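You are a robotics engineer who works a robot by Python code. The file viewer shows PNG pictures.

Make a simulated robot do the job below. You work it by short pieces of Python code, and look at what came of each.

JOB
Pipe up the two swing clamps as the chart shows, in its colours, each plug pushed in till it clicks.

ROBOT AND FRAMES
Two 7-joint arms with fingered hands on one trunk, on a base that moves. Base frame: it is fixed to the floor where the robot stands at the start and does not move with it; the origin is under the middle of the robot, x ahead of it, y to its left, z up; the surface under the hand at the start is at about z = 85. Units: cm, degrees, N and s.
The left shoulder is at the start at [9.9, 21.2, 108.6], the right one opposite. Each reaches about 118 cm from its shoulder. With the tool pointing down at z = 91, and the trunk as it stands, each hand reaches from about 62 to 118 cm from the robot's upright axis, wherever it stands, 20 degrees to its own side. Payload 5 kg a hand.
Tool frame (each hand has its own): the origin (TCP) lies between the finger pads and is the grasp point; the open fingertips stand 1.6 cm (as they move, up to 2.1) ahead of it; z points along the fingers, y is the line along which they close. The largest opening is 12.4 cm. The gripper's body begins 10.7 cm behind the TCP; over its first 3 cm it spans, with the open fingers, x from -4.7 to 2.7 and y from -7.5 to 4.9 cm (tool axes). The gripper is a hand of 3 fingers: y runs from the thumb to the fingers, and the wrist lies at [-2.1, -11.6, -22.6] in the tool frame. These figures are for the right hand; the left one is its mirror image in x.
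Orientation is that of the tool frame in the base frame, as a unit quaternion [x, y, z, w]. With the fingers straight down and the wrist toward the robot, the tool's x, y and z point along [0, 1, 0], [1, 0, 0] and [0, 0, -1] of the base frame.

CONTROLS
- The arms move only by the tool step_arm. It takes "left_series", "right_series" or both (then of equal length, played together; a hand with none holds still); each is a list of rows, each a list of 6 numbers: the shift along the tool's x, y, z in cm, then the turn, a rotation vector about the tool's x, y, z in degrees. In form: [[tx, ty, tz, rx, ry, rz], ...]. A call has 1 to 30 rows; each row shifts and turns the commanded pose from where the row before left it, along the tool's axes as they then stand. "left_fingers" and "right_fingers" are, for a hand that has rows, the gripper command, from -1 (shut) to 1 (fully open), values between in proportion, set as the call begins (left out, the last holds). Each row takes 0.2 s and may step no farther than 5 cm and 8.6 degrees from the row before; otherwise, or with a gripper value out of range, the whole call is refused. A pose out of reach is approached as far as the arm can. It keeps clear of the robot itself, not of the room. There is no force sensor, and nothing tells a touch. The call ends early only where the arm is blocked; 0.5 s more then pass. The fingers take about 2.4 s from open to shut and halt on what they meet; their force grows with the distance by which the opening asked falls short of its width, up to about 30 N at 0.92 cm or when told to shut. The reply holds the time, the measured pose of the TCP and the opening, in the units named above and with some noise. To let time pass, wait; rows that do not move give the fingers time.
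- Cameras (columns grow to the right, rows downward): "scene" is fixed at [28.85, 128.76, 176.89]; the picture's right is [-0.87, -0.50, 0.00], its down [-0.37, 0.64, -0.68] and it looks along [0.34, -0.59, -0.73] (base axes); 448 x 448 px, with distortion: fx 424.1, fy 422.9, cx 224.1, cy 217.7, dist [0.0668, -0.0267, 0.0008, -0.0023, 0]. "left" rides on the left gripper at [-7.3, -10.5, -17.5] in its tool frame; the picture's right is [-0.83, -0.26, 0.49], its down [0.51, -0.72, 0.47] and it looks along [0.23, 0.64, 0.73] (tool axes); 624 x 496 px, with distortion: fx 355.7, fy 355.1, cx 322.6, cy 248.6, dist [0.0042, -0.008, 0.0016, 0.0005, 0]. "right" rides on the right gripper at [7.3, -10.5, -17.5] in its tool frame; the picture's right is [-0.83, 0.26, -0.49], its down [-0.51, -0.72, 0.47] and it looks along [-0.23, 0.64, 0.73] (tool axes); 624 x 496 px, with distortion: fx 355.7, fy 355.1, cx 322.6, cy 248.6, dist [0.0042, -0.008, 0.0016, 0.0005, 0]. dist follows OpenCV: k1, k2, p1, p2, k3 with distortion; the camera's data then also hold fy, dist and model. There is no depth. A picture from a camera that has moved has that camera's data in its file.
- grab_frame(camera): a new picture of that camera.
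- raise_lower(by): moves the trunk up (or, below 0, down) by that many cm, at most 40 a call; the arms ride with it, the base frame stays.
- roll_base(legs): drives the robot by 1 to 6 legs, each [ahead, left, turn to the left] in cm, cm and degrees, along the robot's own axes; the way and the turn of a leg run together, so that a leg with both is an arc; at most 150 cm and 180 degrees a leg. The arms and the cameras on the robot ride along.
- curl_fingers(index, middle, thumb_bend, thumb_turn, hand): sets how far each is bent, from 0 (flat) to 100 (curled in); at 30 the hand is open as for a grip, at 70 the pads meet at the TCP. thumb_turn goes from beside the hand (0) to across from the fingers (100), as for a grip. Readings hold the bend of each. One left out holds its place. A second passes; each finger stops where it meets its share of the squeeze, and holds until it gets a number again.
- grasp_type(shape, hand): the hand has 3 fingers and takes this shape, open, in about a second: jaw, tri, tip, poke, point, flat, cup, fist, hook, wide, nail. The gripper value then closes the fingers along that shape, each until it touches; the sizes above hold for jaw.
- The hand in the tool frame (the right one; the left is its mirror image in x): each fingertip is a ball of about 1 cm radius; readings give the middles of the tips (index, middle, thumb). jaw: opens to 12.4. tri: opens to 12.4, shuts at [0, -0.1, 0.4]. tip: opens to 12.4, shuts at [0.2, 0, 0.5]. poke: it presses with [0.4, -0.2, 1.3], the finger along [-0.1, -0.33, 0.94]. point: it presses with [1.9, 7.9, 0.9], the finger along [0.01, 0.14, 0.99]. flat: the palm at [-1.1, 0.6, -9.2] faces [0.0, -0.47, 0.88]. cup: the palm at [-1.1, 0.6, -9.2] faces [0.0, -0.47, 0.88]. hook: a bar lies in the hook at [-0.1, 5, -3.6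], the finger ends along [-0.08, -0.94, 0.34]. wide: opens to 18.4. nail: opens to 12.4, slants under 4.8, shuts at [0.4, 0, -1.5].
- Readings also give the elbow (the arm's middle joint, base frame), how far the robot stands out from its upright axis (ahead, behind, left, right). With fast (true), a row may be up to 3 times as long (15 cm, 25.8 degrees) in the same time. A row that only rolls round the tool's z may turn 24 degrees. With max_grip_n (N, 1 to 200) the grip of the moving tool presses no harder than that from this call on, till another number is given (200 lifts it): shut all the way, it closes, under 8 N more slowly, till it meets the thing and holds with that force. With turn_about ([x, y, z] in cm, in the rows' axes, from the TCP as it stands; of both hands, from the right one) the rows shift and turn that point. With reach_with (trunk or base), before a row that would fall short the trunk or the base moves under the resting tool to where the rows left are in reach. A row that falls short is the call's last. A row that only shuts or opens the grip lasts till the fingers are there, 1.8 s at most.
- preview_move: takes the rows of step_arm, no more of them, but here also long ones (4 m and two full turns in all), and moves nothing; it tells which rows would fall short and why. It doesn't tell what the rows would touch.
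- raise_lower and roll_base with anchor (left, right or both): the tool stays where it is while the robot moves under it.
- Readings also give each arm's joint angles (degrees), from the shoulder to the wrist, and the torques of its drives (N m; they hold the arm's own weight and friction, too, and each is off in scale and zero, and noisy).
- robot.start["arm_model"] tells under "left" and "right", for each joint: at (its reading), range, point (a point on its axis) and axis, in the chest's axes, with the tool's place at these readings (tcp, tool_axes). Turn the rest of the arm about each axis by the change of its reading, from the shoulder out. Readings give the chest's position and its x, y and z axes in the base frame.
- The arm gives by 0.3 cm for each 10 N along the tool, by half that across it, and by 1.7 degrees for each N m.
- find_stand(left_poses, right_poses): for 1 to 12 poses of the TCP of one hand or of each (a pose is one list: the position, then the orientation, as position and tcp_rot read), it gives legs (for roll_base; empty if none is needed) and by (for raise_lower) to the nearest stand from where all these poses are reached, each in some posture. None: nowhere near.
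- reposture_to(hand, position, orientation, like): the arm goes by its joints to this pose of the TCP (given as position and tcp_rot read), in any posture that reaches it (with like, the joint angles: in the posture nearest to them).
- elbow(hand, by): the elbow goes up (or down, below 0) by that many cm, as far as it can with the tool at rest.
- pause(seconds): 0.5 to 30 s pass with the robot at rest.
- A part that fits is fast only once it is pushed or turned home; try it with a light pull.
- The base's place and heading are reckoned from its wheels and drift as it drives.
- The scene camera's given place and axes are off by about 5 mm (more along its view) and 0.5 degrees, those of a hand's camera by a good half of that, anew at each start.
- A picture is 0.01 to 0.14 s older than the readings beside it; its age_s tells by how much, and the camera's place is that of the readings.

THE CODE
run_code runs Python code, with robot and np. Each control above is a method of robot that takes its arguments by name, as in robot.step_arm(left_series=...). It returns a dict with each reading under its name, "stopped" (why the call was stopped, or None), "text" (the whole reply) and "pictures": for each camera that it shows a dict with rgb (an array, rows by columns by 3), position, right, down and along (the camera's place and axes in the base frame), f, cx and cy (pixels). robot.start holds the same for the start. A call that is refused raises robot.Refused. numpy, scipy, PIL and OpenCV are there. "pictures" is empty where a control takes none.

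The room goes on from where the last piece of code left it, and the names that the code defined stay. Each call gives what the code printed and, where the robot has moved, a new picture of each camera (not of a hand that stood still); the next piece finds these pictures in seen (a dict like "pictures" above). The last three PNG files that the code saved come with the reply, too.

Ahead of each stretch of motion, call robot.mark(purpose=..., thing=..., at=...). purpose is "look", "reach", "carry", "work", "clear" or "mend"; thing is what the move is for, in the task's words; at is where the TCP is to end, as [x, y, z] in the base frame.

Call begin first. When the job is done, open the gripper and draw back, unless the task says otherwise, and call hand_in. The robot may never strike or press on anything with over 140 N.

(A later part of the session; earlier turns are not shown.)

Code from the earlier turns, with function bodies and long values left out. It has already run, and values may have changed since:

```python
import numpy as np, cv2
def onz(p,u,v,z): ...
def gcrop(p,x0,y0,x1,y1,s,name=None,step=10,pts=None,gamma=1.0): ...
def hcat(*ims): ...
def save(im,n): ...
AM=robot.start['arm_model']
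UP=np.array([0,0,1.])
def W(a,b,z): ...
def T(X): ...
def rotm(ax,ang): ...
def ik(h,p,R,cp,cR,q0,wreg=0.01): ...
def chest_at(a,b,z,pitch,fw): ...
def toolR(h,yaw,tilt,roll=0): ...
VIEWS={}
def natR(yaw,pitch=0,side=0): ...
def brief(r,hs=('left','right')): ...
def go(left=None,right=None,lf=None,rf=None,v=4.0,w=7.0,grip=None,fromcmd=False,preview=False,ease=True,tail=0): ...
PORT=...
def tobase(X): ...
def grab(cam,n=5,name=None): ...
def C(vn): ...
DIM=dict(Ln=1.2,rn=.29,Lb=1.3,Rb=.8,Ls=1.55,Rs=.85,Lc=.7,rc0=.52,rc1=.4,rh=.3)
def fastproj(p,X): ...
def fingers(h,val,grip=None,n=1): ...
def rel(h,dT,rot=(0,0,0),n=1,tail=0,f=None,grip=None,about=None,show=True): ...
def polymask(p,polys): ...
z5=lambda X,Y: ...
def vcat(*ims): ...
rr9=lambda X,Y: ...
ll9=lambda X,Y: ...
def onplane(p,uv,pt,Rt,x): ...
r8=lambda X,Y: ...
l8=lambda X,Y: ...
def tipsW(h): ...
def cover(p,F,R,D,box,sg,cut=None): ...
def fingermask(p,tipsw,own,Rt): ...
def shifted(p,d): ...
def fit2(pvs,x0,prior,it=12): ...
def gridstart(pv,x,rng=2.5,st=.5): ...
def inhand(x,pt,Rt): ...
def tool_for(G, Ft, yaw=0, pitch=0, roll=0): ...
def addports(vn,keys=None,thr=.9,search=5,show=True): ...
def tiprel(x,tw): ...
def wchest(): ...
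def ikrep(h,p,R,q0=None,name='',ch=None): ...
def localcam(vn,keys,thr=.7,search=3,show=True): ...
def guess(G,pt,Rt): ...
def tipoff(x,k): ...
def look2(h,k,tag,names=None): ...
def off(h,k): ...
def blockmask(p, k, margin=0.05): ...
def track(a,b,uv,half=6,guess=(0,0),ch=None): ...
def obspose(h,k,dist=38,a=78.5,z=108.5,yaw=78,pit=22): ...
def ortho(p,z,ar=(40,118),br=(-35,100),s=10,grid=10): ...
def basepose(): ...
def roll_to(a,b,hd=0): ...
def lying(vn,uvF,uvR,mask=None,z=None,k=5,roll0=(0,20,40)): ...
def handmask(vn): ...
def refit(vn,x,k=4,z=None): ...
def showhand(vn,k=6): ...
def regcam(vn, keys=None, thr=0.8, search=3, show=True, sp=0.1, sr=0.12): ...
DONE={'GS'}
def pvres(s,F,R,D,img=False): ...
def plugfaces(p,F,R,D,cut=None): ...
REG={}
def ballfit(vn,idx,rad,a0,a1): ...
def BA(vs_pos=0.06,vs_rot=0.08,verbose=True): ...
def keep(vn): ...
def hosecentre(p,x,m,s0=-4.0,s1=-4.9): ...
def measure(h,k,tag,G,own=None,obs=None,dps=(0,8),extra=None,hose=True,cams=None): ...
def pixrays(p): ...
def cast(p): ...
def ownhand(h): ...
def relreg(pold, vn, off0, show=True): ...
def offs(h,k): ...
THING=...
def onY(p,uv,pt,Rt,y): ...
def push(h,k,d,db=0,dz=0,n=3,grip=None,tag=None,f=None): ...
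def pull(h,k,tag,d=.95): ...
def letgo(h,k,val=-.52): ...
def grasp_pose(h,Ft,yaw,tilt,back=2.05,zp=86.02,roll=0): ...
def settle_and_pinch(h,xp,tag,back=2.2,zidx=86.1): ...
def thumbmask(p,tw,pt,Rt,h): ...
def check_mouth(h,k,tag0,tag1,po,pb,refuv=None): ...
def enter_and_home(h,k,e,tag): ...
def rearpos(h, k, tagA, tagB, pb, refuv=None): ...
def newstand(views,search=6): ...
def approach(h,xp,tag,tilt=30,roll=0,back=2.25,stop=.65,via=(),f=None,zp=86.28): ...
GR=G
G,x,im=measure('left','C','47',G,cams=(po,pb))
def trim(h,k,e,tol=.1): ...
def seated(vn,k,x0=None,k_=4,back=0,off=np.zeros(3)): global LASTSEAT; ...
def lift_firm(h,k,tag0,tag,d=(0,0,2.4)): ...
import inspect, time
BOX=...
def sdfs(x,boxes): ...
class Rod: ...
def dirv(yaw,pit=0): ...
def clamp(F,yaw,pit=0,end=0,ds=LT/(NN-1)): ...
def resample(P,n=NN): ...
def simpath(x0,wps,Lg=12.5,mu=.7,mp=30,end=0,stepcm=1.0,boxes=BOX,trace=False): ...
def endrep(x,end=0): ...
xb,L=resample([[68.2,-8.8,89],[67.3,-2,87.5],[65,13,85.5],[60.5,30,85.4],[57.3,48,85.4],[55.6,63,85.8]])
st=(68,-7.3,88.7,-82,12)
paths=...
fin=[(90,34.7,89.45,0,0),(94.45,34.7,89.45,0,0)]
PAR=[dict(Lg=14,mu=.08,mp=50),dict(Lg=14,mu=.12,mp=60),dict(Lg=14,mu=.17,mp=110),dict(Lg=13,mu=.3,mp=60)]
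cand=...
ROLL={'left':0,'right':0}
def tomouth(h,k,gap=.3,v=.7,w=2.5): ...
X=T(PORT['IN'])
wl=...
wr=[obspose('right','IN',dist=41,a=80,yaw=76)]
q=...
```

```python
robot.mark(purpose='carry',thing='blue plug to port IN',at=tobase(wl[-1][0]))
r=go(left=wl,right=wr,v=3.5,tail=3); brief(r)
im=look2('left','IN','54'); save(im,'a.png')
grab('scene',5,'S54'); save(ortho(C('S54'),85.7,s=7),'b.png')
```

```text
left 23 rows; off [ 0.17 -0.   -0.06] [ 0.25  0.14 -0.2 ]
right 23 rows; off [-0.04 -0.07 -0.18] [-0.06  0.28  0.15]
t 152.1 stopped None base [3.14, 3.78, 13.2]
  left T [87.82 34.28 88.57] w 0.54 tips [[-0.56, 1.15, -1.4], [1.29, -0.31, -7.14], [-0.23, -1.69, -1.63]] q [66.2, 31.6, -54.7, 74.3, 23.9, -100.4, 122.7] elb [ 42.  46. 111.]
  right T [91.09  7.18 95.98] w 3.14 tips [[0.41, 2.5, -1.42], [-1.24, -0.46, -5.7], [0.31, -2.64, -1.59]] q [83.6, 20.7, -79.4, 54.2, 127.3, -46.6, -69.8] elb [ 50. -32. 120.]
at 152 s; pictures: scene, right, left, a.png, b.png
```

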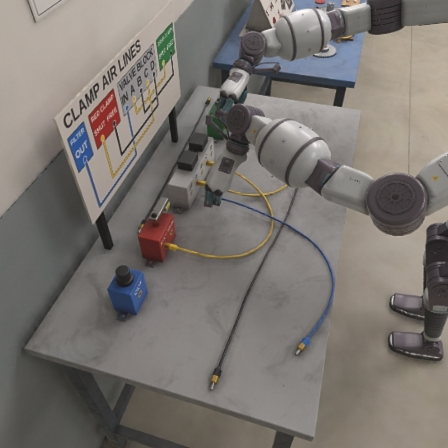

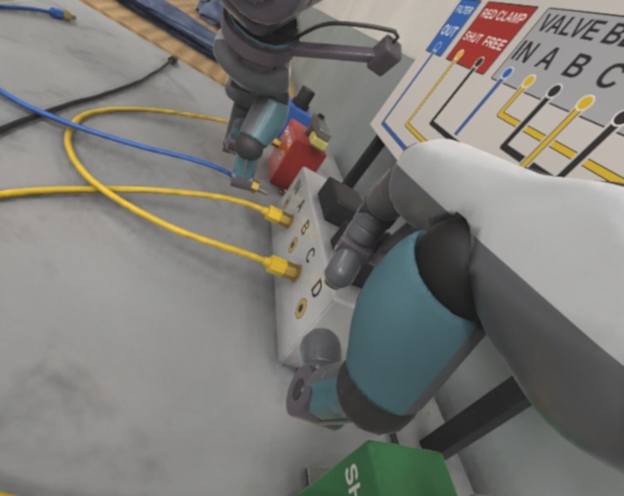

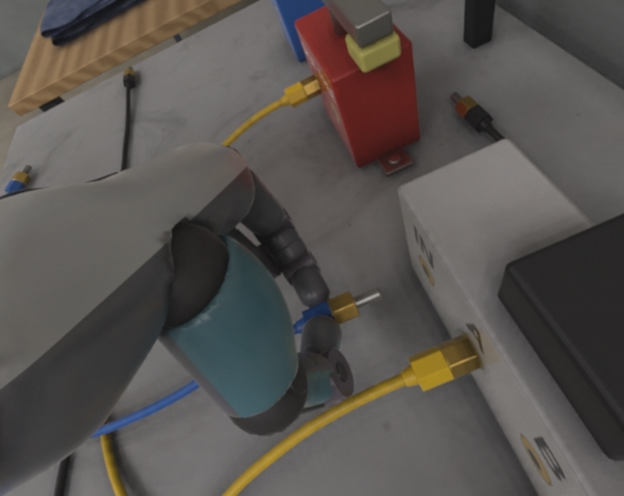

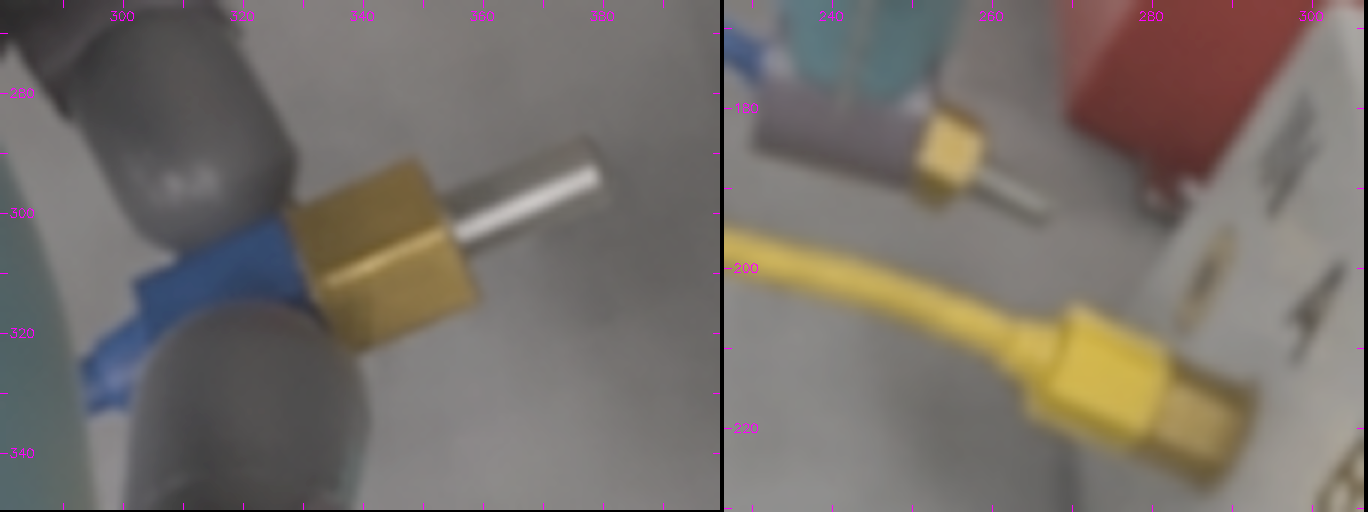

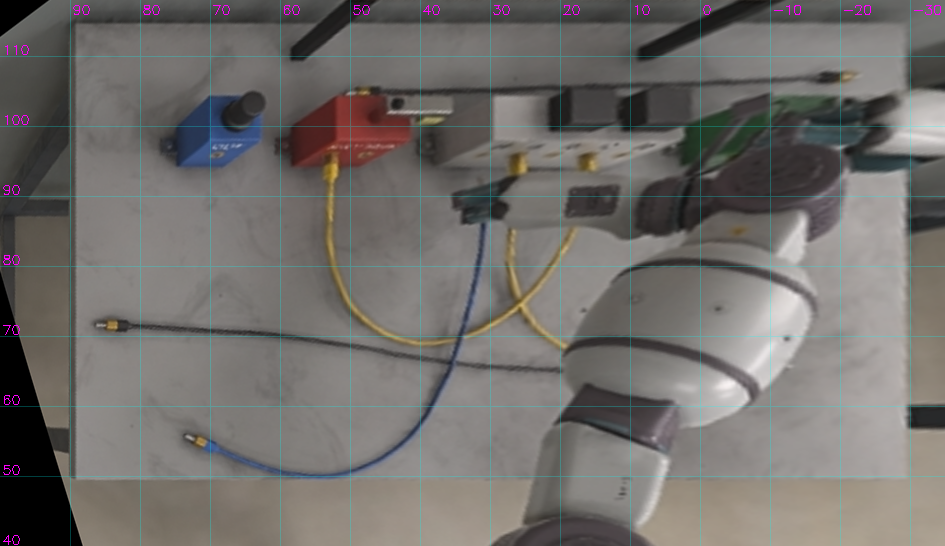

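```python
po=regcam('L54',['IN','B'],thr=.7,search=4); pb=regcam('R54',['IN','B','D'],thr=.7)
G,x,im=measure('left','IN','54',G,cams=(po,pb)); save(im,'a.png'); print(G,REG,offs('left','IN'))
```

```text
L54 ports [('IN', np.float64(0.88)), ('B', np.float64(0.84))] shift [2.06 1.4 ] left 0.15 [-0.05  0.08 -0.1   0.01  0.02  0.04]
R54 ports [('B', np.float64(0.96)), ('D', np.float64(0.96))] shift [-1.39 -0.94] left 0.03 [ 0.12 -0.02  0.   -0.01 -0.04 -0.06]
   [90.1  34.68 89.44  0.75 -1.03 -3.47] obs rms 2.3 du -0.66 hose -0.10 TIP OFF [-2.82 -0.02 -0.04] tips [-2.03  1.56  0.44 -2.45 -1.24  0.87]
   [90.1  34.69 89.43  1.03 -1.71 -3.35] obs rms 2.6 du -0.57 hose -0.02 TIP OFF [-2.83 -0.01 -0.07] tips [-2.02  1.57  0.43 -2.46 -1.24  0.86]
{'f': array([-2.43, -0.32, -0.36]), 'R': array([[-0.97,  0.01, -0.23],
       [ 0.02,  1.  , -0.04],
       [ 0.23, -0.04, -0.97]])} {'right': array([-0.02,  0.19, -0.05]), 'left': array([-0.06,  0.09, -0.09])} [-2.83 -0.01 -0.07]
at 152 s; pictures: a.png
```

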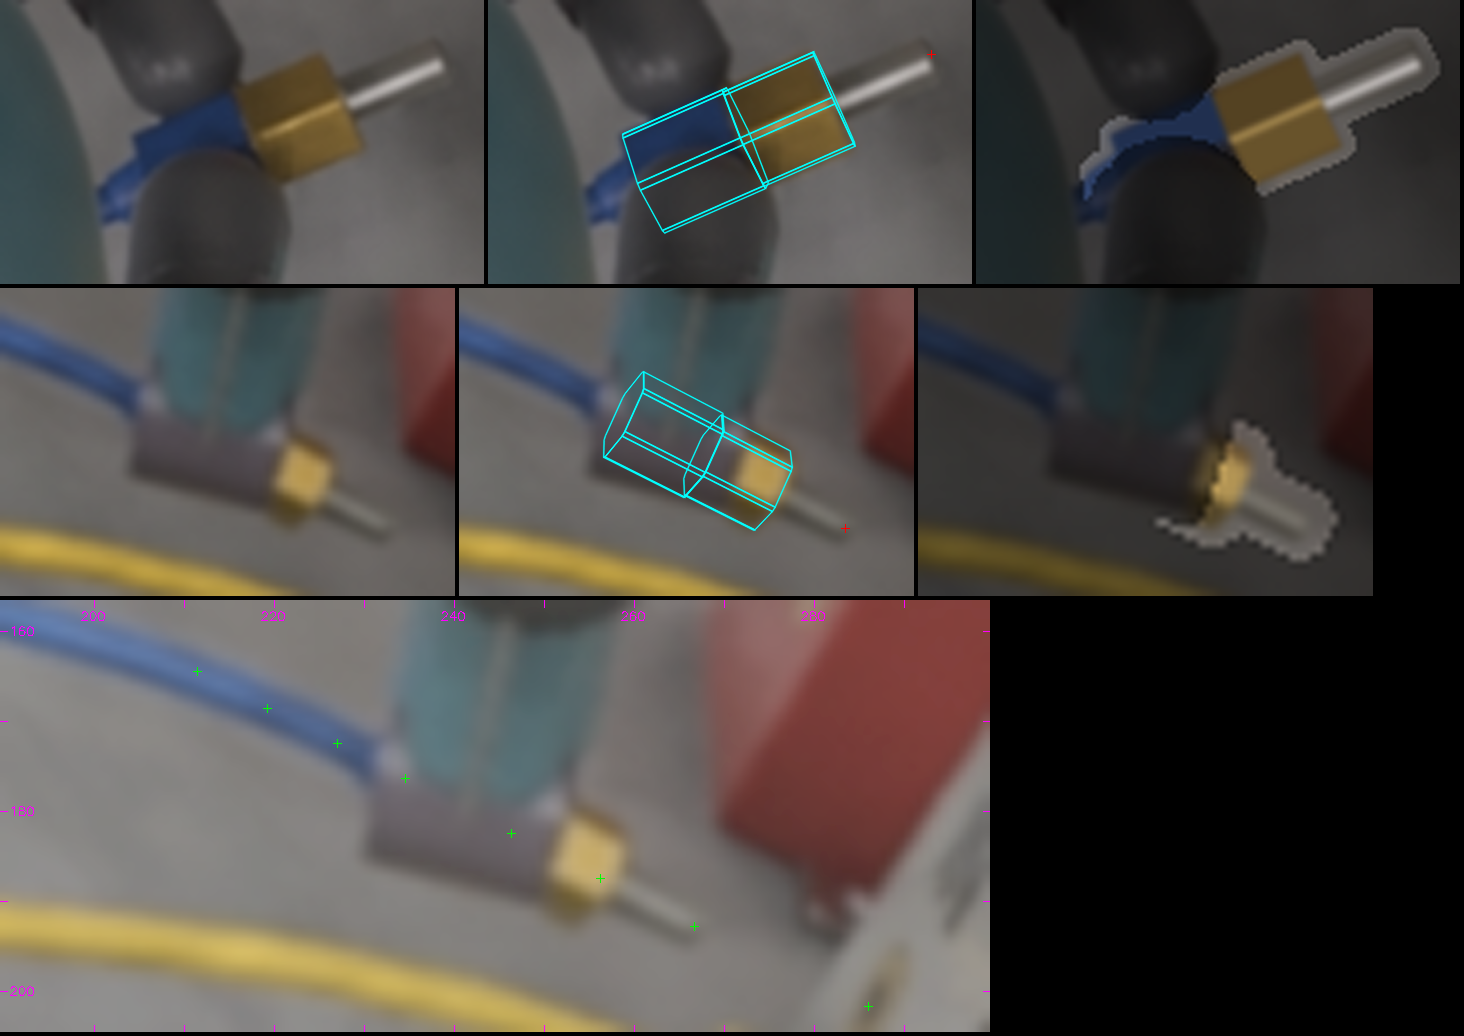

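```python
r=tomouth('left','IN',v=.8); im0=look2('left','IN','55')
e,im=check_mouth('left','IN','54','55',po,pb,refuv=(297,186)); print(e); save(im,'a.png')
```

```text
left 9 rows; off [ 0.   -0.15 -0.05] [-0.41  0.16  0.27]
predicted tip off [-0.29 -0.12 -0.06] [67.4, 29.8, -54.4, 70.0, 23.0, -96.8, 121.2] [41.85, 7.81, 11.14, 8.68, -1.53, 0.07, 0.25]
read pose: tip off [-0.29 -0.12 -0.06] angles [ 0.31 -0.27] | side view px [-0.02 -0.46] ref [-0.46  0.2 ] -> extra dz 0.05 (or db 0.12)
[-0.29 -0.12 -0.01]
at 154 s; pictures: scene, left, a.png
```

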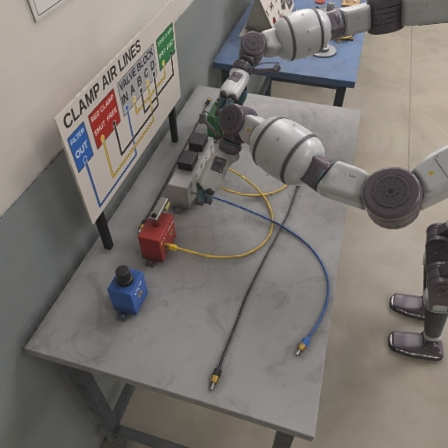

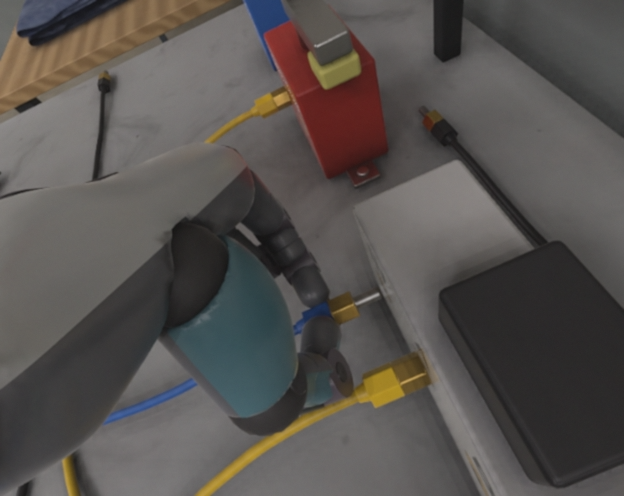

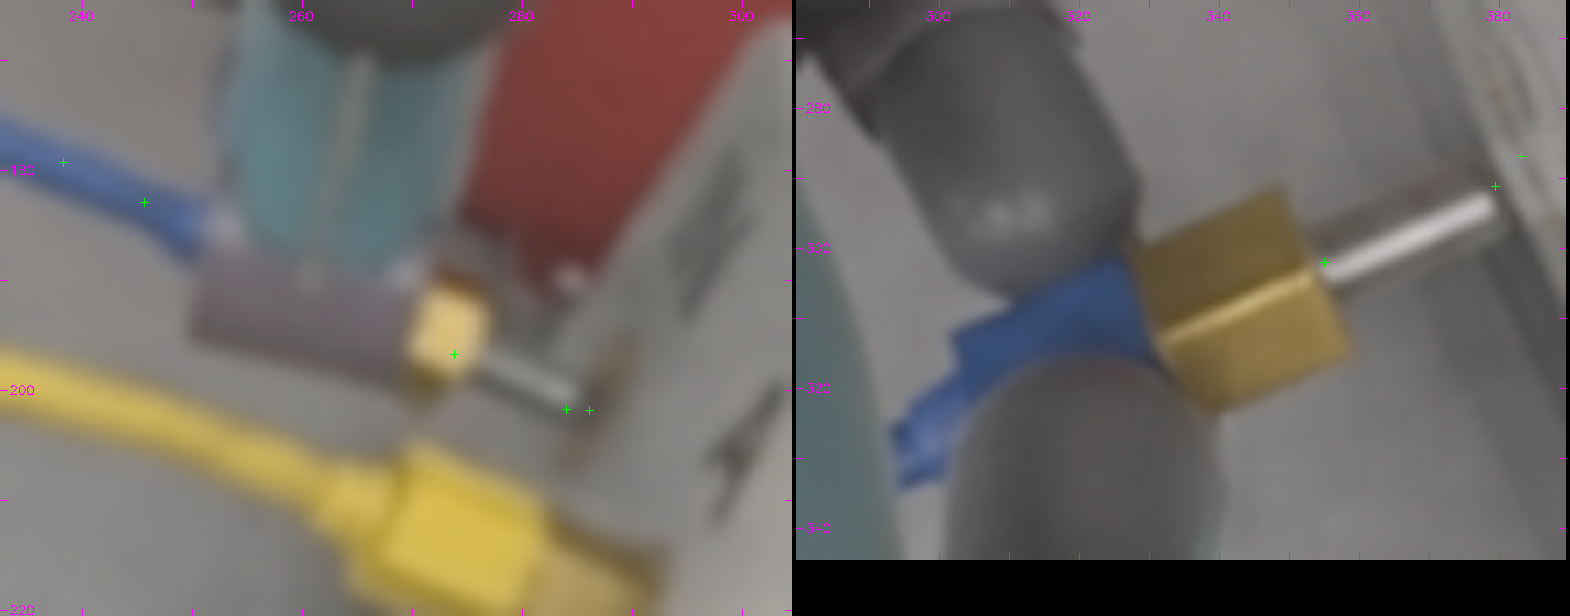

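```python
e=trim('left','IN',e); im=enter_and_home('left','IN',e*[1,.7,.7],'56'); save(im,'a.png')
```

```text
t 154.8 None moved [-0.06  0.04  0.01] turn [ 0.07 -0.1  -0.16] now [90.33 34.79 88.56] w 0.56 tips [-0.56, 1.15, -1.4] [-0.18, -1.85, -1.62]
trimmed [-0.36 -0.09  0.  ]
t 156.3 None moved [0.96 0.24 0.04] turn [-0.02  0.01  0.05] now [91.29 35.03 88.6 ] w 0.53 tips [-0.56, 1.15, -1.4] [-0.27, -1.66, -1.56]
  by hand pose [ 0.61  0.15 -0.01] torques [45.41, 6.07, 11.23, 9.44, -1.9, 1.06, 0.37]
   L56a F - port [-1.01  0.11  0.01] angles [ 0.35 -0.1  -3.5 ] rms 5.8 tips [-1.92  1.61  0.4  -2.32 -1.16  0.79]
depth 0.51 slip 0.09 wrist torque change 0.98
t 158.5 None moved [ 1.33 -0.07 -0.03] turn [ 0.02 -0.12  0.11] now [92.62 34.97 88.57] w 0.4 tips [-0.56, 1.15, -1.4] [-0.05, -1.66, -1.62]
  by hand pose [ 1.93  0.09 -0.04] torques [49.83, 5.78, 13.05, 10.11, -3.1, 3.65, 0.73]
   L56 F - port [ 0.05  0.04 -0.03] angles [-0.59 -0.11 -3.21] rms 4.8 tips [-1.68  1.58  0.4  -2.25 -1.19  0.8 ]
at 159 s; pictures: scene, left, a.png
```

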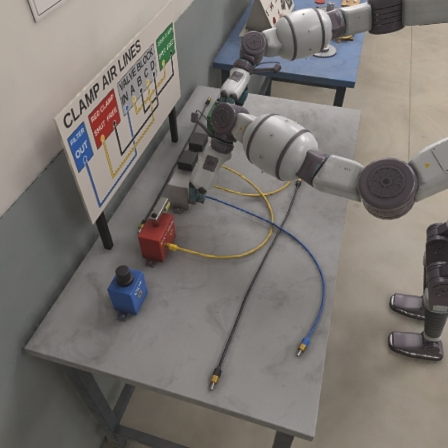

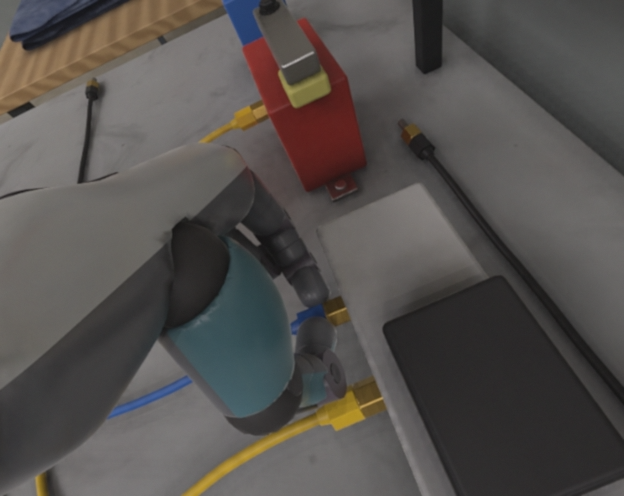

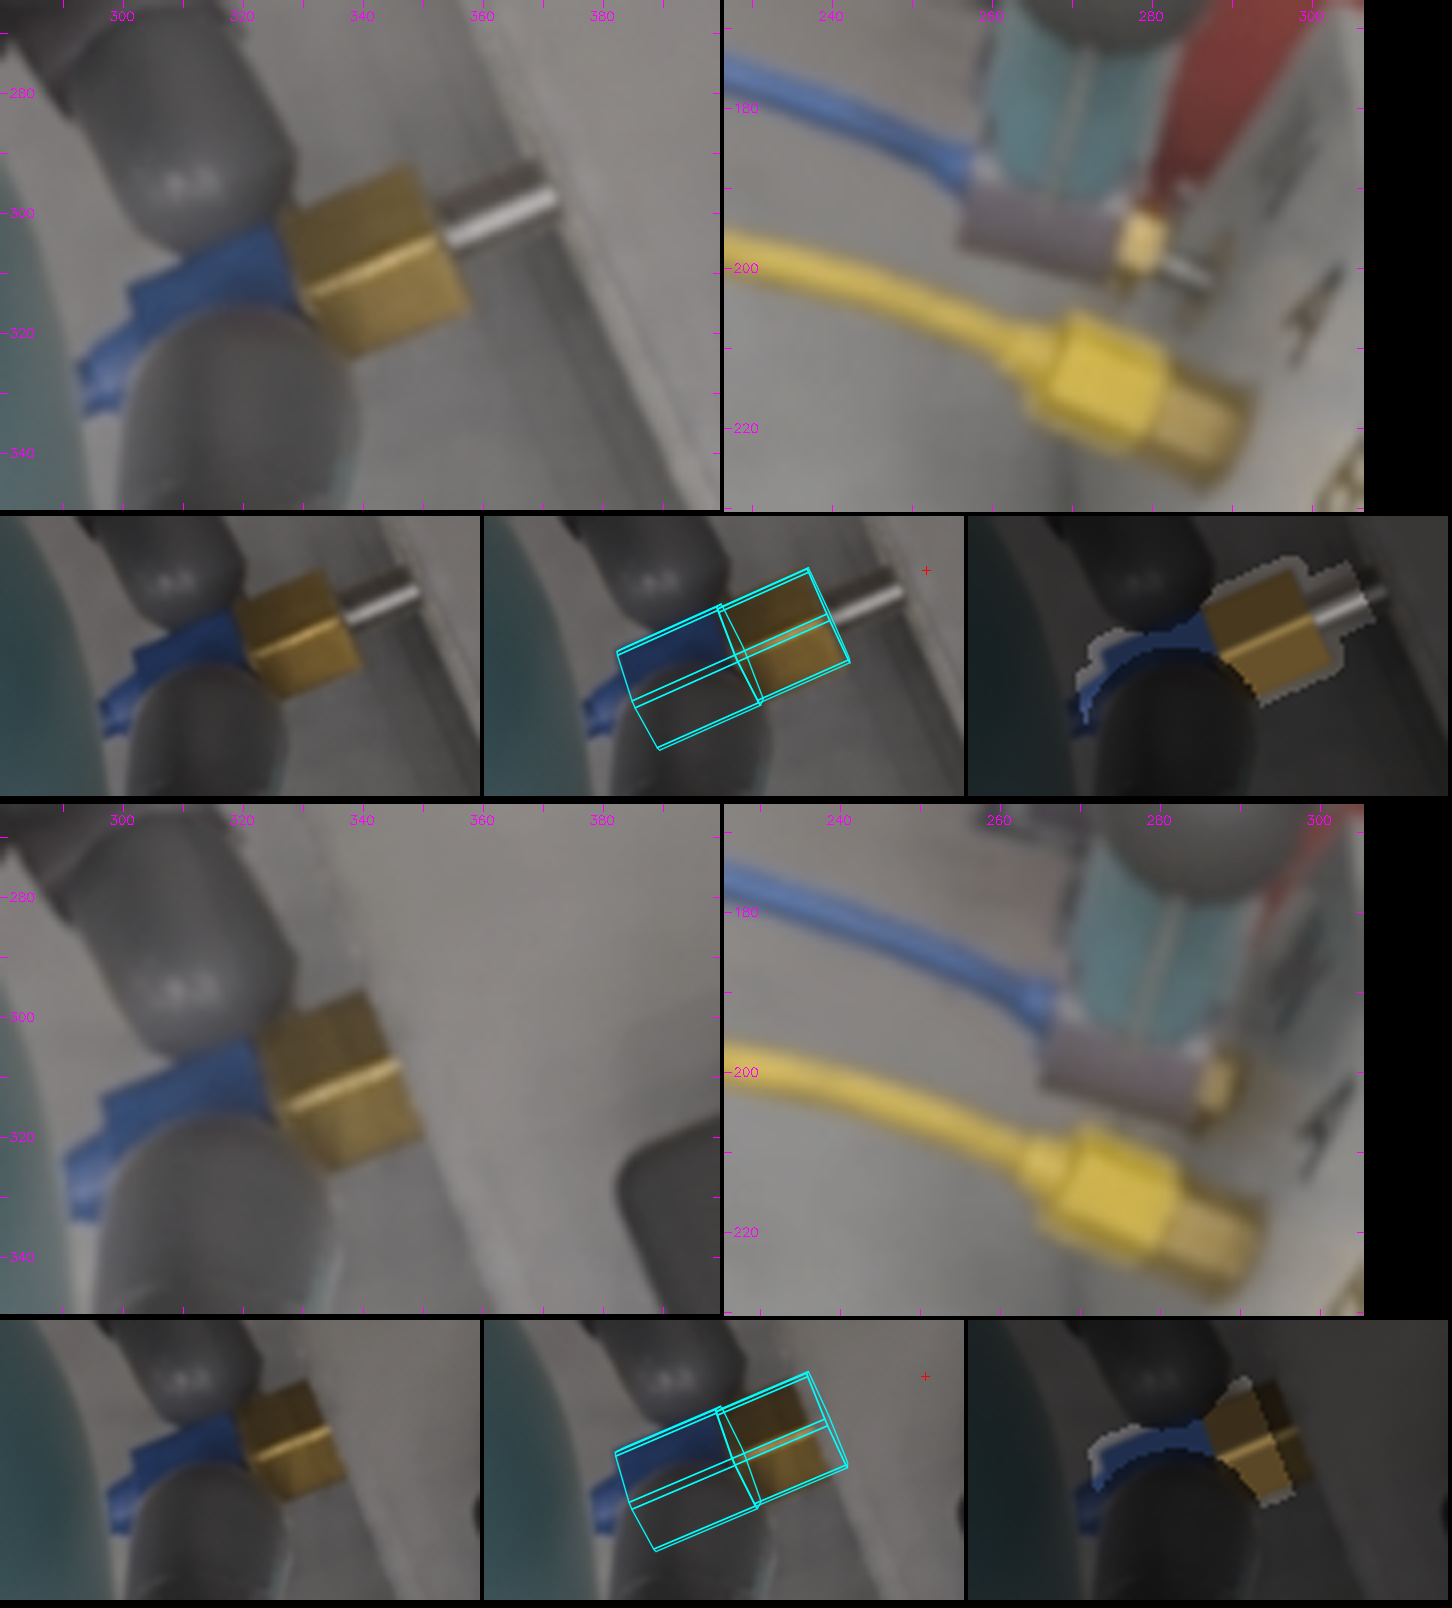

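```python
im=pull('left','IN','57',1.05); save(im,'a.png')
```

```text
t 159.8 None moved [-0.17  0.   -0.  ] turn [-0.03  0.03 -0.3 ] now [92.45 34.97 88.56] w 0.4 tips [-0.56, 1.15, -1.4] [-0.2, -1.7, -1.63]
  by hand pose [ 1.76  0.07 -0.04] torques [38.22, 5.76, 8.33, 8.92, 0.11, -2.25, -0.36]
   L57 F - port [ 0.01  0.08 -0.04] angles [ 0.37 -0.07 -3.24] rms 4.8 tips [-1.79  1.58  0.41 -2.27 -1.22  0.86]
at 160 s; pictures: scene, right, a.png
```

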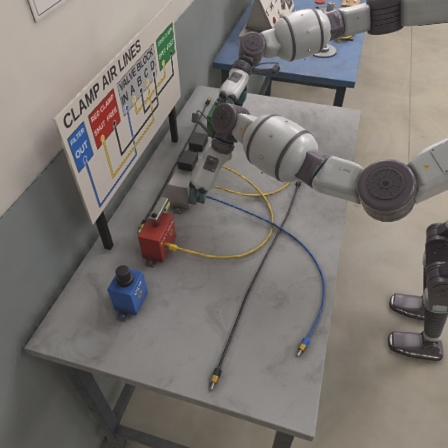

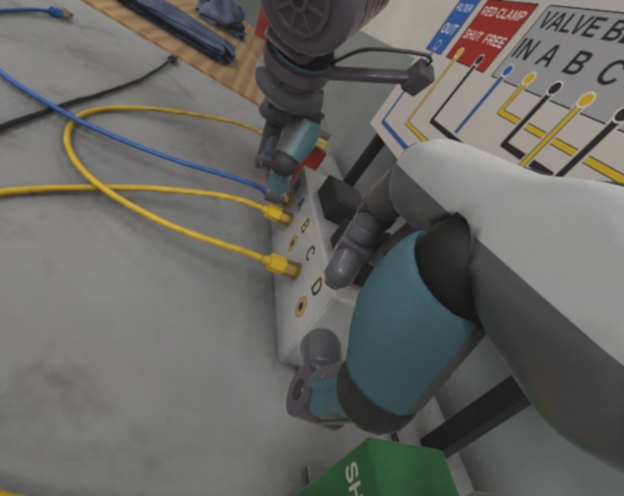

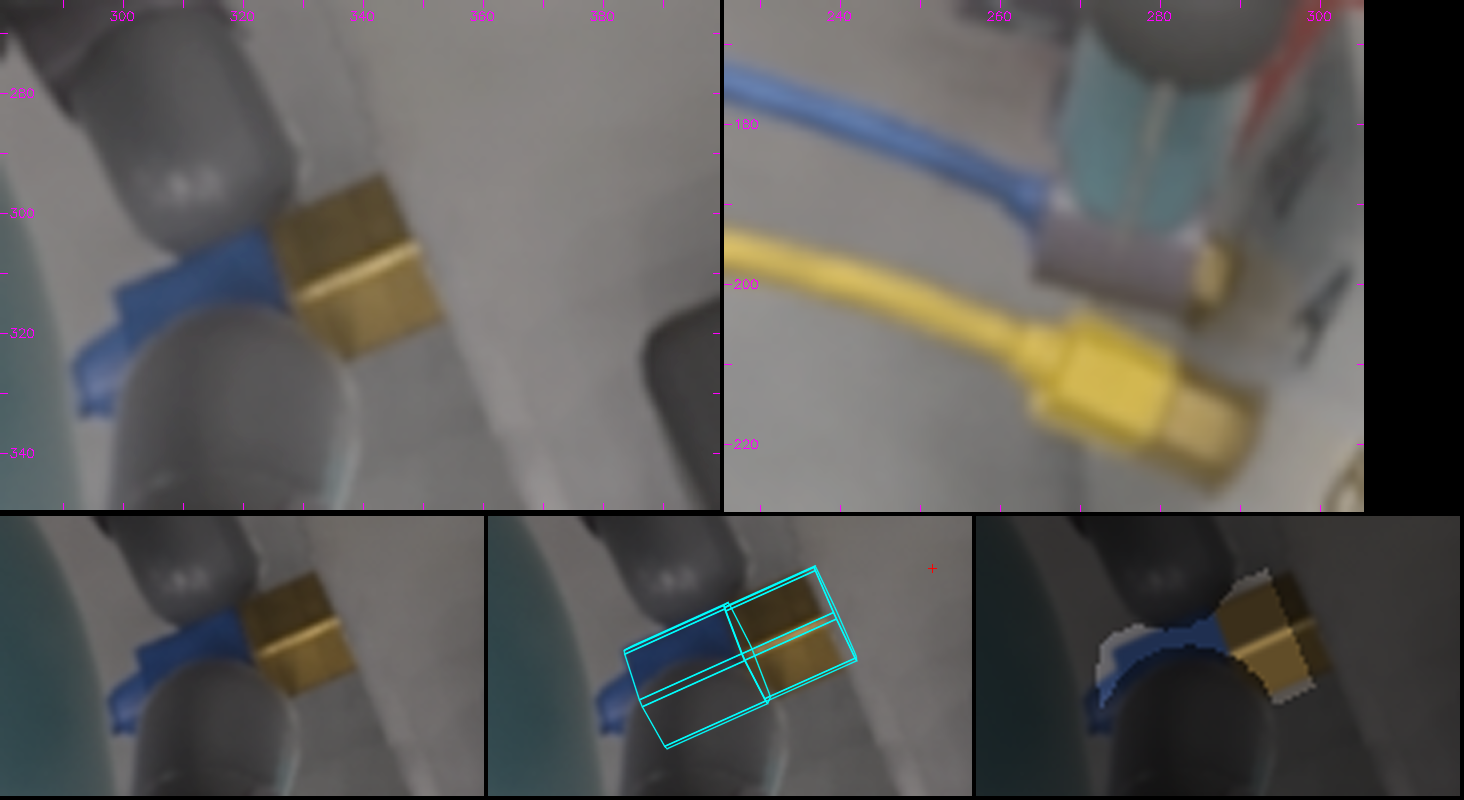

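```python
DONE.add('IN')
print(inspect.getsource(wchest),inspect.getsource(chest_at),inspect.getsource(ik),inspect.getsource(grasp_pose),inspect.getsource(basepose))
grab('scene',5,'S57'); p=C('S57'); save(hcat(gcrop(p,280,325,325,370,12),gcrop(p,195,355,240,400,12)),'a.png')
save(hcat(gcrop(VIEWS['L54'],0,0,300,160,2.4,step=20),gcrop(VIEWS['R54'],60,0,360,160,2.4,step=20)),'b.png')
```

```text
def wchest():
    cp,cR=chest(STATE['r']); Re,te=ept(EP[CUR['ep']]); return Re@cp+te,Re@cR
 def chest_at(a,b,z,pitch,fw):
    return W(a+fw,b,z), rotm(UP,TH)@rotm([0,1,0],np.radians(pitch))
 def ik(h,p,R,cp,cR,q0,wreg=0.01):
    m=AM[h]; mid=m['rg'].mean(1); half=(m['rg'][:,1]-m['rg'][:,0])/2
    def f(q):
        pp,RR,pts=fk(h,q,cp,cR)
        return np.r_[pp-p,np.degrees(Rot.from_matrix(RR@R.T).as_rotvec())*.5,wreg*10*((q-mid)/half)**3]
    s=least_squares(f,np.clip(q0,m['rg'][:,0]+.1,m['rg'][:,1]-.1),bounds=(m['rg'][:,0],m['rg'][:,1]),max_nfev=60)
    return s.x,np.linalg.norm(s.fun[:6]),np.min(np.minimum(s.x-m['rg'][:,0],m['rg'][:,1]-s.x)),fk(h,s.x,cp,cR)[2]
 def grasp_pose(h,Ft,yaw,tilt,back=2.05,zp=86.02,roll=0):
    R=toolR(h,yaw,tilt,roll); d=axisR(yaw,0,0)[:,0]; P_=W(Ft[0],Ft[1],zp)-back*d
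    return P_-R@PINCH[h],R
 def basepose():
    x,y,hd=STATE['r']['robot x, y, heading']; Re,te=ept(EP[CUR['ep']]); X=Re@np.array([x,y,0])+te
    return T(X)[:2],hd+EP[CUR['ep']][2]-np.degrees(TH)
at 160 s; pictures: a.png, b.png
```

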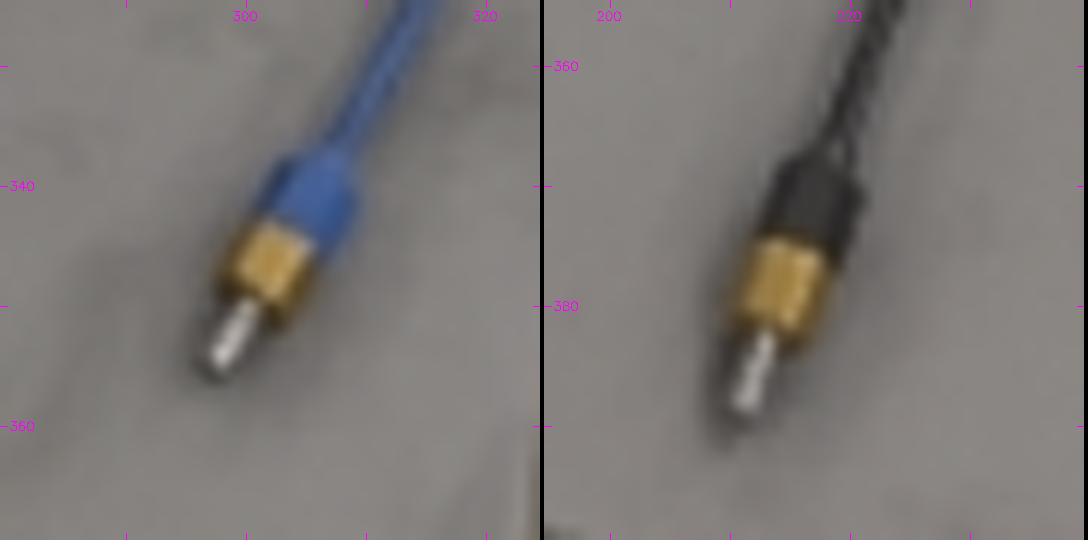

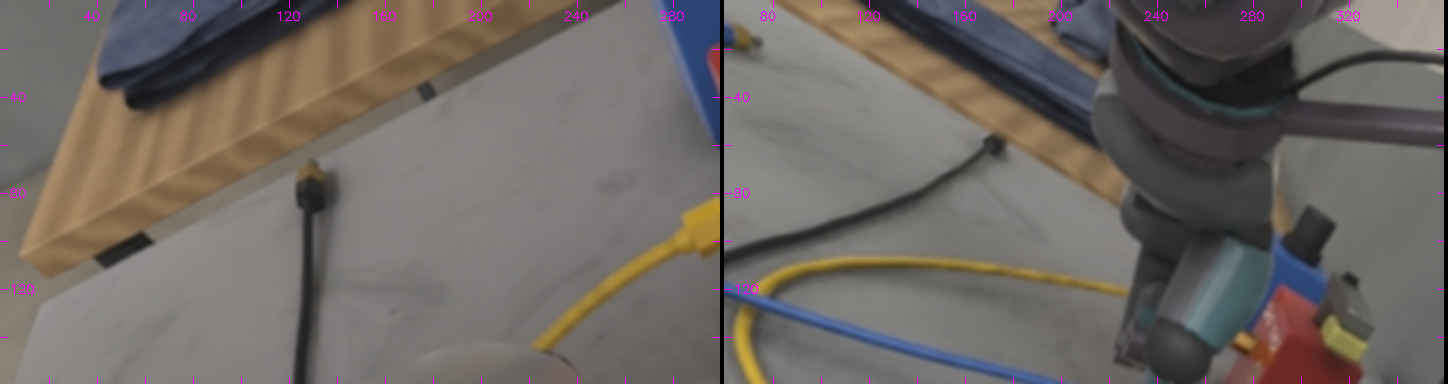

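```python
for z in (85,80,75,70): print(z,T(onz(C('L54'),9,106,z)),T(onz(C('L54'),220,0,z)),'cloth',T(onz(C('L54'),53,41,z+1)))
xB,im1=lying('S57',(300.5,350),(306.5,339),roll0=(0,30),z=85.85); xK,im2=lying('S57',(213,382.5),(217.5,369),roll0=(0,30),z=85.85); save(vcat(im1,im2),'a.png')
cp,cR=wchest(); (a0,b0),h0=basepose(); print(T(cp),a0,b0)
def chest_for(a,b): return cp+W(a-a0,b-b0,0),cR
qR0=np.array([40,15,-40,100,10,-70,60.]); 
print([ (v,VIEWS[v]['r']['right_joint angles']) for v in VIEWS if v in('R23','R24','R26','R27','R35','R36','R38','R39')])
print([ (v,VIEWS[v]['r']['left_joint angles']) for v in VIEWS if v in('L26','L27','L38','L39')])
```

```text
85 [46.01 98.46 85.  ] [88.37 96.   85.  ] cloth [ 53.94 114.59  86.  ]
80 [ 36.26 114.04  80.  ] [ 87.74 111.05  80.  ] cloth [ 45.54 134.5   81.  ]
75 [ 26.52 129.62  75.  ] [ 87.11 126.1   75.  ] cloth [ 37.15 154.4   76.  ]
70 [ 16.78 145.2   70.  ] [ 86.48 141.15  70.  ] cloth [ 28.75 174.31  71.  ]
S57 lying [55.05 72.54 85.85 73.    0.   -6.02] rms 6.2
S57 lying [71.64 85.02 85.85 87.06  0.   -8.57] rms 7.0
[  5.11   2.88 135.55] 3.973032567387978 3.140903418910112
[('R23', [61.7, 61.6, -56.5, 115.3, 38.4, -60.3, 92.5]), ('R24', [59.3, 34.8, -62.8, 88.6, 18.0, -57.7, 101.0]), ('R26', [58.7, 34.9, -62.7, 88.3, 17.5, -57.2, 101.1]), ('R27', [59.4, 36.4, -62.4, 91.6, 18.8, -59.5, 101.1]), ('R35', [52.9, 54.3, -71.6, 121.4, 28.9, -49.8, 79.5]), ('R36', [52.2, 54.0, -71.7, 121.0, 28.0, -49.3, 79.7]), ('R38', [76.4, 12.1, -76.4, 67.4, 31.2, -109.4, 143.5]), ('R39', [77.4, 10.5, -76.5, 62.8, 29.8, -105.9, 141.0])]
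[('L38', [64.3, 27.7, -29.8, 55.2, 95.9, -76.4, -73.2]), ('L39', [64.3, 27.7, -29.7, 55.2, 95.9, -76.3, -73.2])]
at 160 s; pictures: a.png
```

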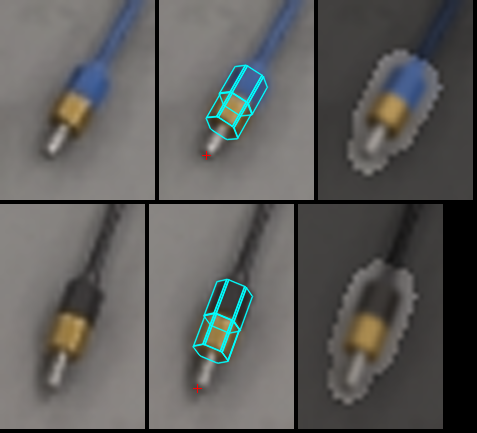

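```python
qp=np.array([52.9,54.3,-71.6,121.4,28.9,-49.8,79.5]); qi=np.array([70,25,-70,75,25,-90,125.]); qo=np.array([64.3,27.7,-29.8,55.2,95.9,-76.4,-73.2])
print(AM['right']['rg'].T)
XF,XR=T(PORT['F']),T(PORT['RF'])
for (a,b) in ((4.2,72),(4.2,77),(4.2,82),(2.5,77)):
    ch=chest_for(a,b); print('--- stand',a,b)
    ikrep('right',*grasp_pose('right',xB[:2],xB[3],30,back=2.25,zp=86.28),qp,'pick blue',ch)
    ikrep('right',*tool_for(GR,(62,72,97),50),qp,'mid blue',ch)
    ikrep('right',*tool_for(GR,(75,72,97),15),qp,'mid blue',ch)
    ikrep('right',*tool_for(GR,XF-[4.5,0,0]),qi,'F-4.5',ch); ikrep('right',*tool_for(GR,XF),qi,'F',ch)
    ikrep('left',*obspose('left','F',dist=41,a=80,yaw=76),qo,'obs F',ch)
    ikrep('right',*grasp_pose('right',xK[:2],xK[3],30,back=2.25,zp=86.28),qp,'pick K1',ch)
    ikrep('right',*tool_for(GR,XR,0,0,6),qi,'RF',ch)
    ikrep('left',*obspose('left','RF',dist=41,a=80,yaw=76),qo,'obs RF',ch)
p,R=tool_for(GR,XR,0,0,6); print(T(R[:,1]))
```

```text
[[ -66.  -23. -147.    2. -164. -115. -172.]
 [ 170.  147.  147.  144.  164.  115.  172.]]
--- stand 4.2 72
pick blue [ 26.  37. -52. 128.  -0. -70.  92.] err 0.0 marg 16 elbow [18. 24. 97.] wrist [ 40.  62. 103.]
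mid blue [  81.   33.  -91.  126.   31. -106.  132.] err 0.0 marg 9 elbow [ 46.  28. 119.] wrist [ 47.  72. 118.]
mid blue [ 101.   17. -108.   99.   60. -103.  163.] err 0.0 marg 9 elbow [ 54.  39. 132.] wrist [ 63.  80. 118.]
F-4.5 [  86.    5.  -93.   59.   47. -102.  150.] err 0.0 marg 13 elbow [ 53.  49. 121.] wrist [ 80.  83. 110.]
F [ 84.   0. -85.  46.  38. -99. 141.] err 0.0 marg 16 elbow [ 52.  54. 119.] wrist [ 85.  83. 110.]
obs F [ 69.  30. -34.  46. 102. -79. -81.] err 0.0 marg 36 elbow [ 44. 115. 114.] wrist [ 88. 117. 113.]
pick K1 [ 53.  26. -65. 101.  19. -57.  83.] err 0.0 marg 43 elbow [ 37.  33. 102.] wrist [ 59.  71. 103.]
RF [ 81.  23. -79.  64.  39. -94. 136.] err 0.0 marg 21 elbow [ 49.  35. 118.] wrist [ 85.  60. 111.]
obs RF [ 67.  22. -40.  57.  96. -67. -67.] err 0.0 marg 45 elbow [ 46. 108. 111.] wrist [ 88.  97. 113.]
--- stand 4.2 77
pick blue [ 21.  42. -46. 129.   3. -66.  89.] err 0.0 marg 15 elbow [14. 25. 98.] wrist [ 40.  62. 103.]
mid blue [  78.   39.  -87.  129.   28. -104.  127.] err 0.0 marg 11 elbow [ 42.  28. 118.] wrist [ 47.  72. 118.]
mid blue [ 100.   23. -106.  102.   56. -103.  161.] err 0.0 marg 11 elbow [ 52.  40. 131.] wrist [ 63.  80. 118.]
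F-4.5 [  87.   11.  -93.   64.   46. -101.  150.] err 0.0 marg 14 elbow [ 53.  50. 121.] wrist [ 80.  83. 110.]
F [ 84.   6. -86.  52.  39. -99. 141.] err 0.0 marg 16 elbow [ 52.  54. 119.] wrist [ 85.  83. 110.]
obs F [ 68.  29. -35.  51. 101. -76. -76.] err 0.0 marg 39 elbow [ 44. 119. 112.] wrist [ 88. 117. 113.]
pick K1 [ 50.  30. -61. 103.  22. -55.  79.] err 0.0 marg 41 elbow [ 34.  34. 102.] wrist [ 59.  71. 103.]
RF [ 79.  27. -76.  65.  37. -93. 133.] err 0.0 marg 22 elbow [ 48.  37. 118.] wrist [ 85.  60. 111.]
obs RF [ 68.  19. -42.  58.  95. -64. -64.] err 0.0 marg 42 elbow [ 47. 111. 111.] wrist [ 88.  97. 113.]
--- stand 4.2 82
pick blue [ 21.  49. -45. 130.   6. -60.  92.] err 0.0 marg 14 elbow [ 14.  26. 103.] wrist [ 40.  62. 103.]
mid blue [ 80.  46. -90. 131.  29. -99. 127.] err 0.0 marg 13 elbow [ 40.  28. 121.] wrist [ 47.  72. 118.]
mid blue [  95.   30. -101.  105.   51. -105.  156.] err 0.0 marg 10 elbow [ 50.  39. 128.] wrist [ 63.  80. 118.]
F-4.5 [  86.   16.  -92.   68.   45. -101.  148.] err 0.0 marg 14 elbow [ 52.  50. 121.] wrist [ 80.  83. 110.]
F [  81.   11.  -79.   56.   33. -100.  138.] err 0.0 marg 15 elbow [ 51.  54. 117.] wrist [ 85.  83. 110.]
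obs F [ 67.  27. -36.  54.  99. -73. -73.] err 0.0 marg 42 elbow [ 44. 122. 111.] wrist [ 88. 117. 113.]
pick K1 [ 49.  35. -60. 105.  25. -53.  76.] err 0.0 marg 39 elbow [ 32.  36. 103.] wrist [ 59.  71. 103.]
RF [ 77.  30. -72.  66.  35. -92. 129.] err 0.0 marg 23 elbow [ 46.  39. 117.] wrist [ 85.  60. 111.]
obs RF [ 69.  16. -45.  57.  94. -61. -62.] err 0.0 marg 39 elbow [ 47. 114. 111.] wrist [ 88.  97. 113.]
--- stand 2.5 77
pick blue [ 22.  40. -44. 128.   5. -65.  87.] err 0.0 marg 16 elbow [13. 26. 98.] wrist [ 40.  62. 103.]
mid blue [  78.   39.  -87.  126.   28. -103.  126.] err 0.0 marg 12 elbow [ 41.  28. 118.] wrist [ 47.  72. 118.]
mid blue [  99.   23. -106.  100.   56. -102.  159.] err 0.0 marg 13 elbow [ 51.  40. 131.] wrist [ 63.  80. 118.]
F-4.5 [  86.    9.  -91.   60.   44. -101.  147.] err 0.0 marg 14 elbow [ 51.  51. 120.] wrist [ 80.  83. 110.]
F [ 83.   4. -82.  46.  35. -98. 138.] err 0.0 marg 17 elbow [ 51.  56. 119.] wrist [ 85.  83. 110.]
obs F [ 71.  26. -35.  45. 100. -77. -79.] err 0.0 marg 38 elbow [ 44. 117. 114.] wrist [ 88. 117. 113.]
pick K1 [ 53.  30. -64. 100.  23. -54.  79.] err 0.0 marg 44 elbow [ 34.  34. 103.] wrist [ 59.  71. 103.]
RF [ 80.  25. -75.  61.  36. -92. 131.] err 0.0 marg 23 elbow [ 47.  38. 118.] wrist [ 85.  60. 111.]
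obs RF [ 70.  17. -42.  53.  95. -65. -67.] err 0.0 marg 40 elbow [ 46. 109. 112.] wrist [ 88.  97. 113.]
[ 0.   -0.99 -0.1 ]
at 160 s; pictures: none, as the robot has not moved
```

```python
w0=letgo('left','IN',val=-.6); ROLL['left']=0
wl=[w0,(W(88,34,99),rotm(UP,np.radians(-25))@w0[1]),(W(84,30,104),natR(5,12)),(W(82,26,104.5),natR(-62,18))]
wr=[(W(85,3,102),natR(76,20)),(W(60,-7,103),toolR('right',73,30))]
q=None
for p,R in wl: q=ikrep('left',p,R,q)
q=None
for p,R in wr: q=ikrep('right',p,R,q)
rr=go(left=wl,right=wr,preview=True)
```

```text
open 2.96
 [ 75.  32. -64.  69.  31. -96. 124.] err 0.0 marg 19 elbow [ 45.  47. 116.] wrist [ 84.  26. 114.]
 [ 81.  44. -71.  87.  41. -88. 109.] err 0.0 marg 27 elbow [ 41.  55. 122.] wrist [ 77.  29. 122.]
 [ 75.  54. -66. 104.  33. -65.  60.] err 0.0 marg 40 elbow [ 35.  61. 122.] wrist [ 68.  31. 124.]
 [ 69.  52. -52.  86. 104. -53. -46.] err 0.0 marg 58 elbow [ 35.  60. 118.] wrist [ 75.  43. 122.]
 [ 76.  30. -62.  75. 105. -53. -51.] err 0.0 marg 53 elbow [ 46. -40. 117.] wrist [ 83. -16. 119.]
 [ 56.  56. -58. 137.  28. -73. 100.] err 0.0 marg 7 elbow [ 28. -56. 115.] wrist [ 45. -16. 121.]
26 rows every row is in reach
left fingertips at the last pose, as now bent (base frame): [[74.6, 42.5, 106.5], [73.2, 46.6, 109.8], [71.4, 46.2, 105.4]]
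right fingertips at the last pose, as now bent (base frame): [[62.3, 6.6, 104.3], [59.2, 3.3, 107.2], [57.2, 6.8, 104.4]]
at 162 s; pictures: scene, left
```

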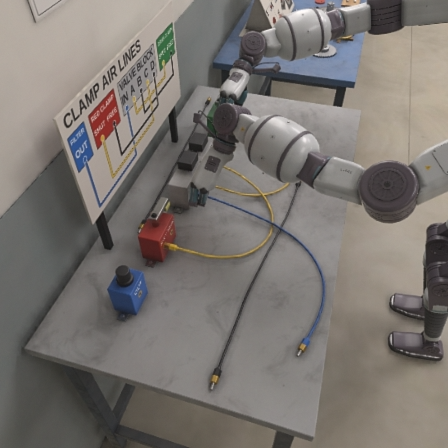

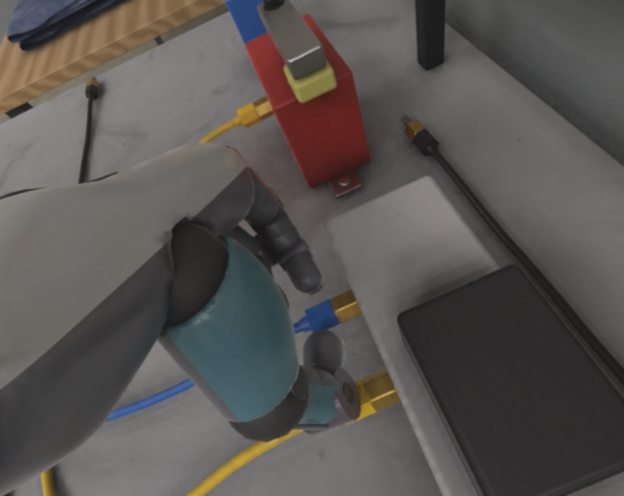

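```python
wr=[(W(85,3,101),natR(76,20)),(W(62,-8,99),toolR('right',73,30))]
r=go(left=wl,right=wr,lf=-.5); brief(r)
robot.mark(purpose='reach',thing='free plug of the blue hose',at=tobase(W(54.4,70.4,86)))
if not r['stopped']:
    r=roll_to(4.2,78); brief(r)
    grab('left',6,'L58'); grab('right',6,'R58'); grab('scene',6,'S58')
    ims=[]
    for vn in ('L58','R58'):
        p=C(vn); ims.append(gcrop(p,0,0,624,496,1.2,step=50,pts=fastproj(p,np.array(list(PORT.values())))))
    save(hcat(*ims),'a.png')
```

```text
left 26 rows; off [ 0.03 -0.18 -0.  ] [-0.06 -0.36  0.18]
right 26 rows; off [-0.11  0.24 -0.13] [-0.29 -0.15 -0.2 ]
t 167.3 stopped None base [3.14, 3.78, 13.2]
  left T [ 82.11  25.16 104.57] w 3.16 tips [[-0.42, 2.58, -1.35], [1.3, -0.41, -5.69], [-0.31, -2.59, -1.61]] q [73.2, 53.4, -60.4, 86.6, 108.8, -49.1, -46.8] elb [ 35.  61. 121.]
  right T [61.78 -8.32 98.8 ] w 3.14 tips [[0.41, 2.5, -1.42], [-1.24, -0.46, -5.7], [0.31, -2.64, -1.59]] q [68.0, 59.1, -76.7, 132.2, 24.3, -64.6, 108.2] elb [ 29. -58. 120.]
[0.026441009094309437, 74.854816111601, 0.33674318248933766] None (array([ 3.9 , 77.83]), np.float64(0.0632568175106627))
t 174.1 stopped None base [-14.39, 76.38, 13.6]
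  left T [ 82.2  100.79 104.52] w 3.16 tips [[-0.42, 2.58, -1.35], [1.3, -0.41, -5.69], [-0.31, -2.59, -1.61]] q [73.2, 53.4, -60.4, 86.6, 108.8, -49.1, -46.7] elb [ 35. 135. 121.]
  right T [62.19 67.19 98.82] w 3.14 tips [[0.41, 2.5, -1.42], [-1.24, -0.46, -5.7], [0.31, -2.64, -1.59]] q [68.0, 59.1, -76.6, 132.2, 24.4, -64.5, 108.2] elb [ 30.  17. 120.]
at 174 s; pictures: scene, right, left, a.png
```

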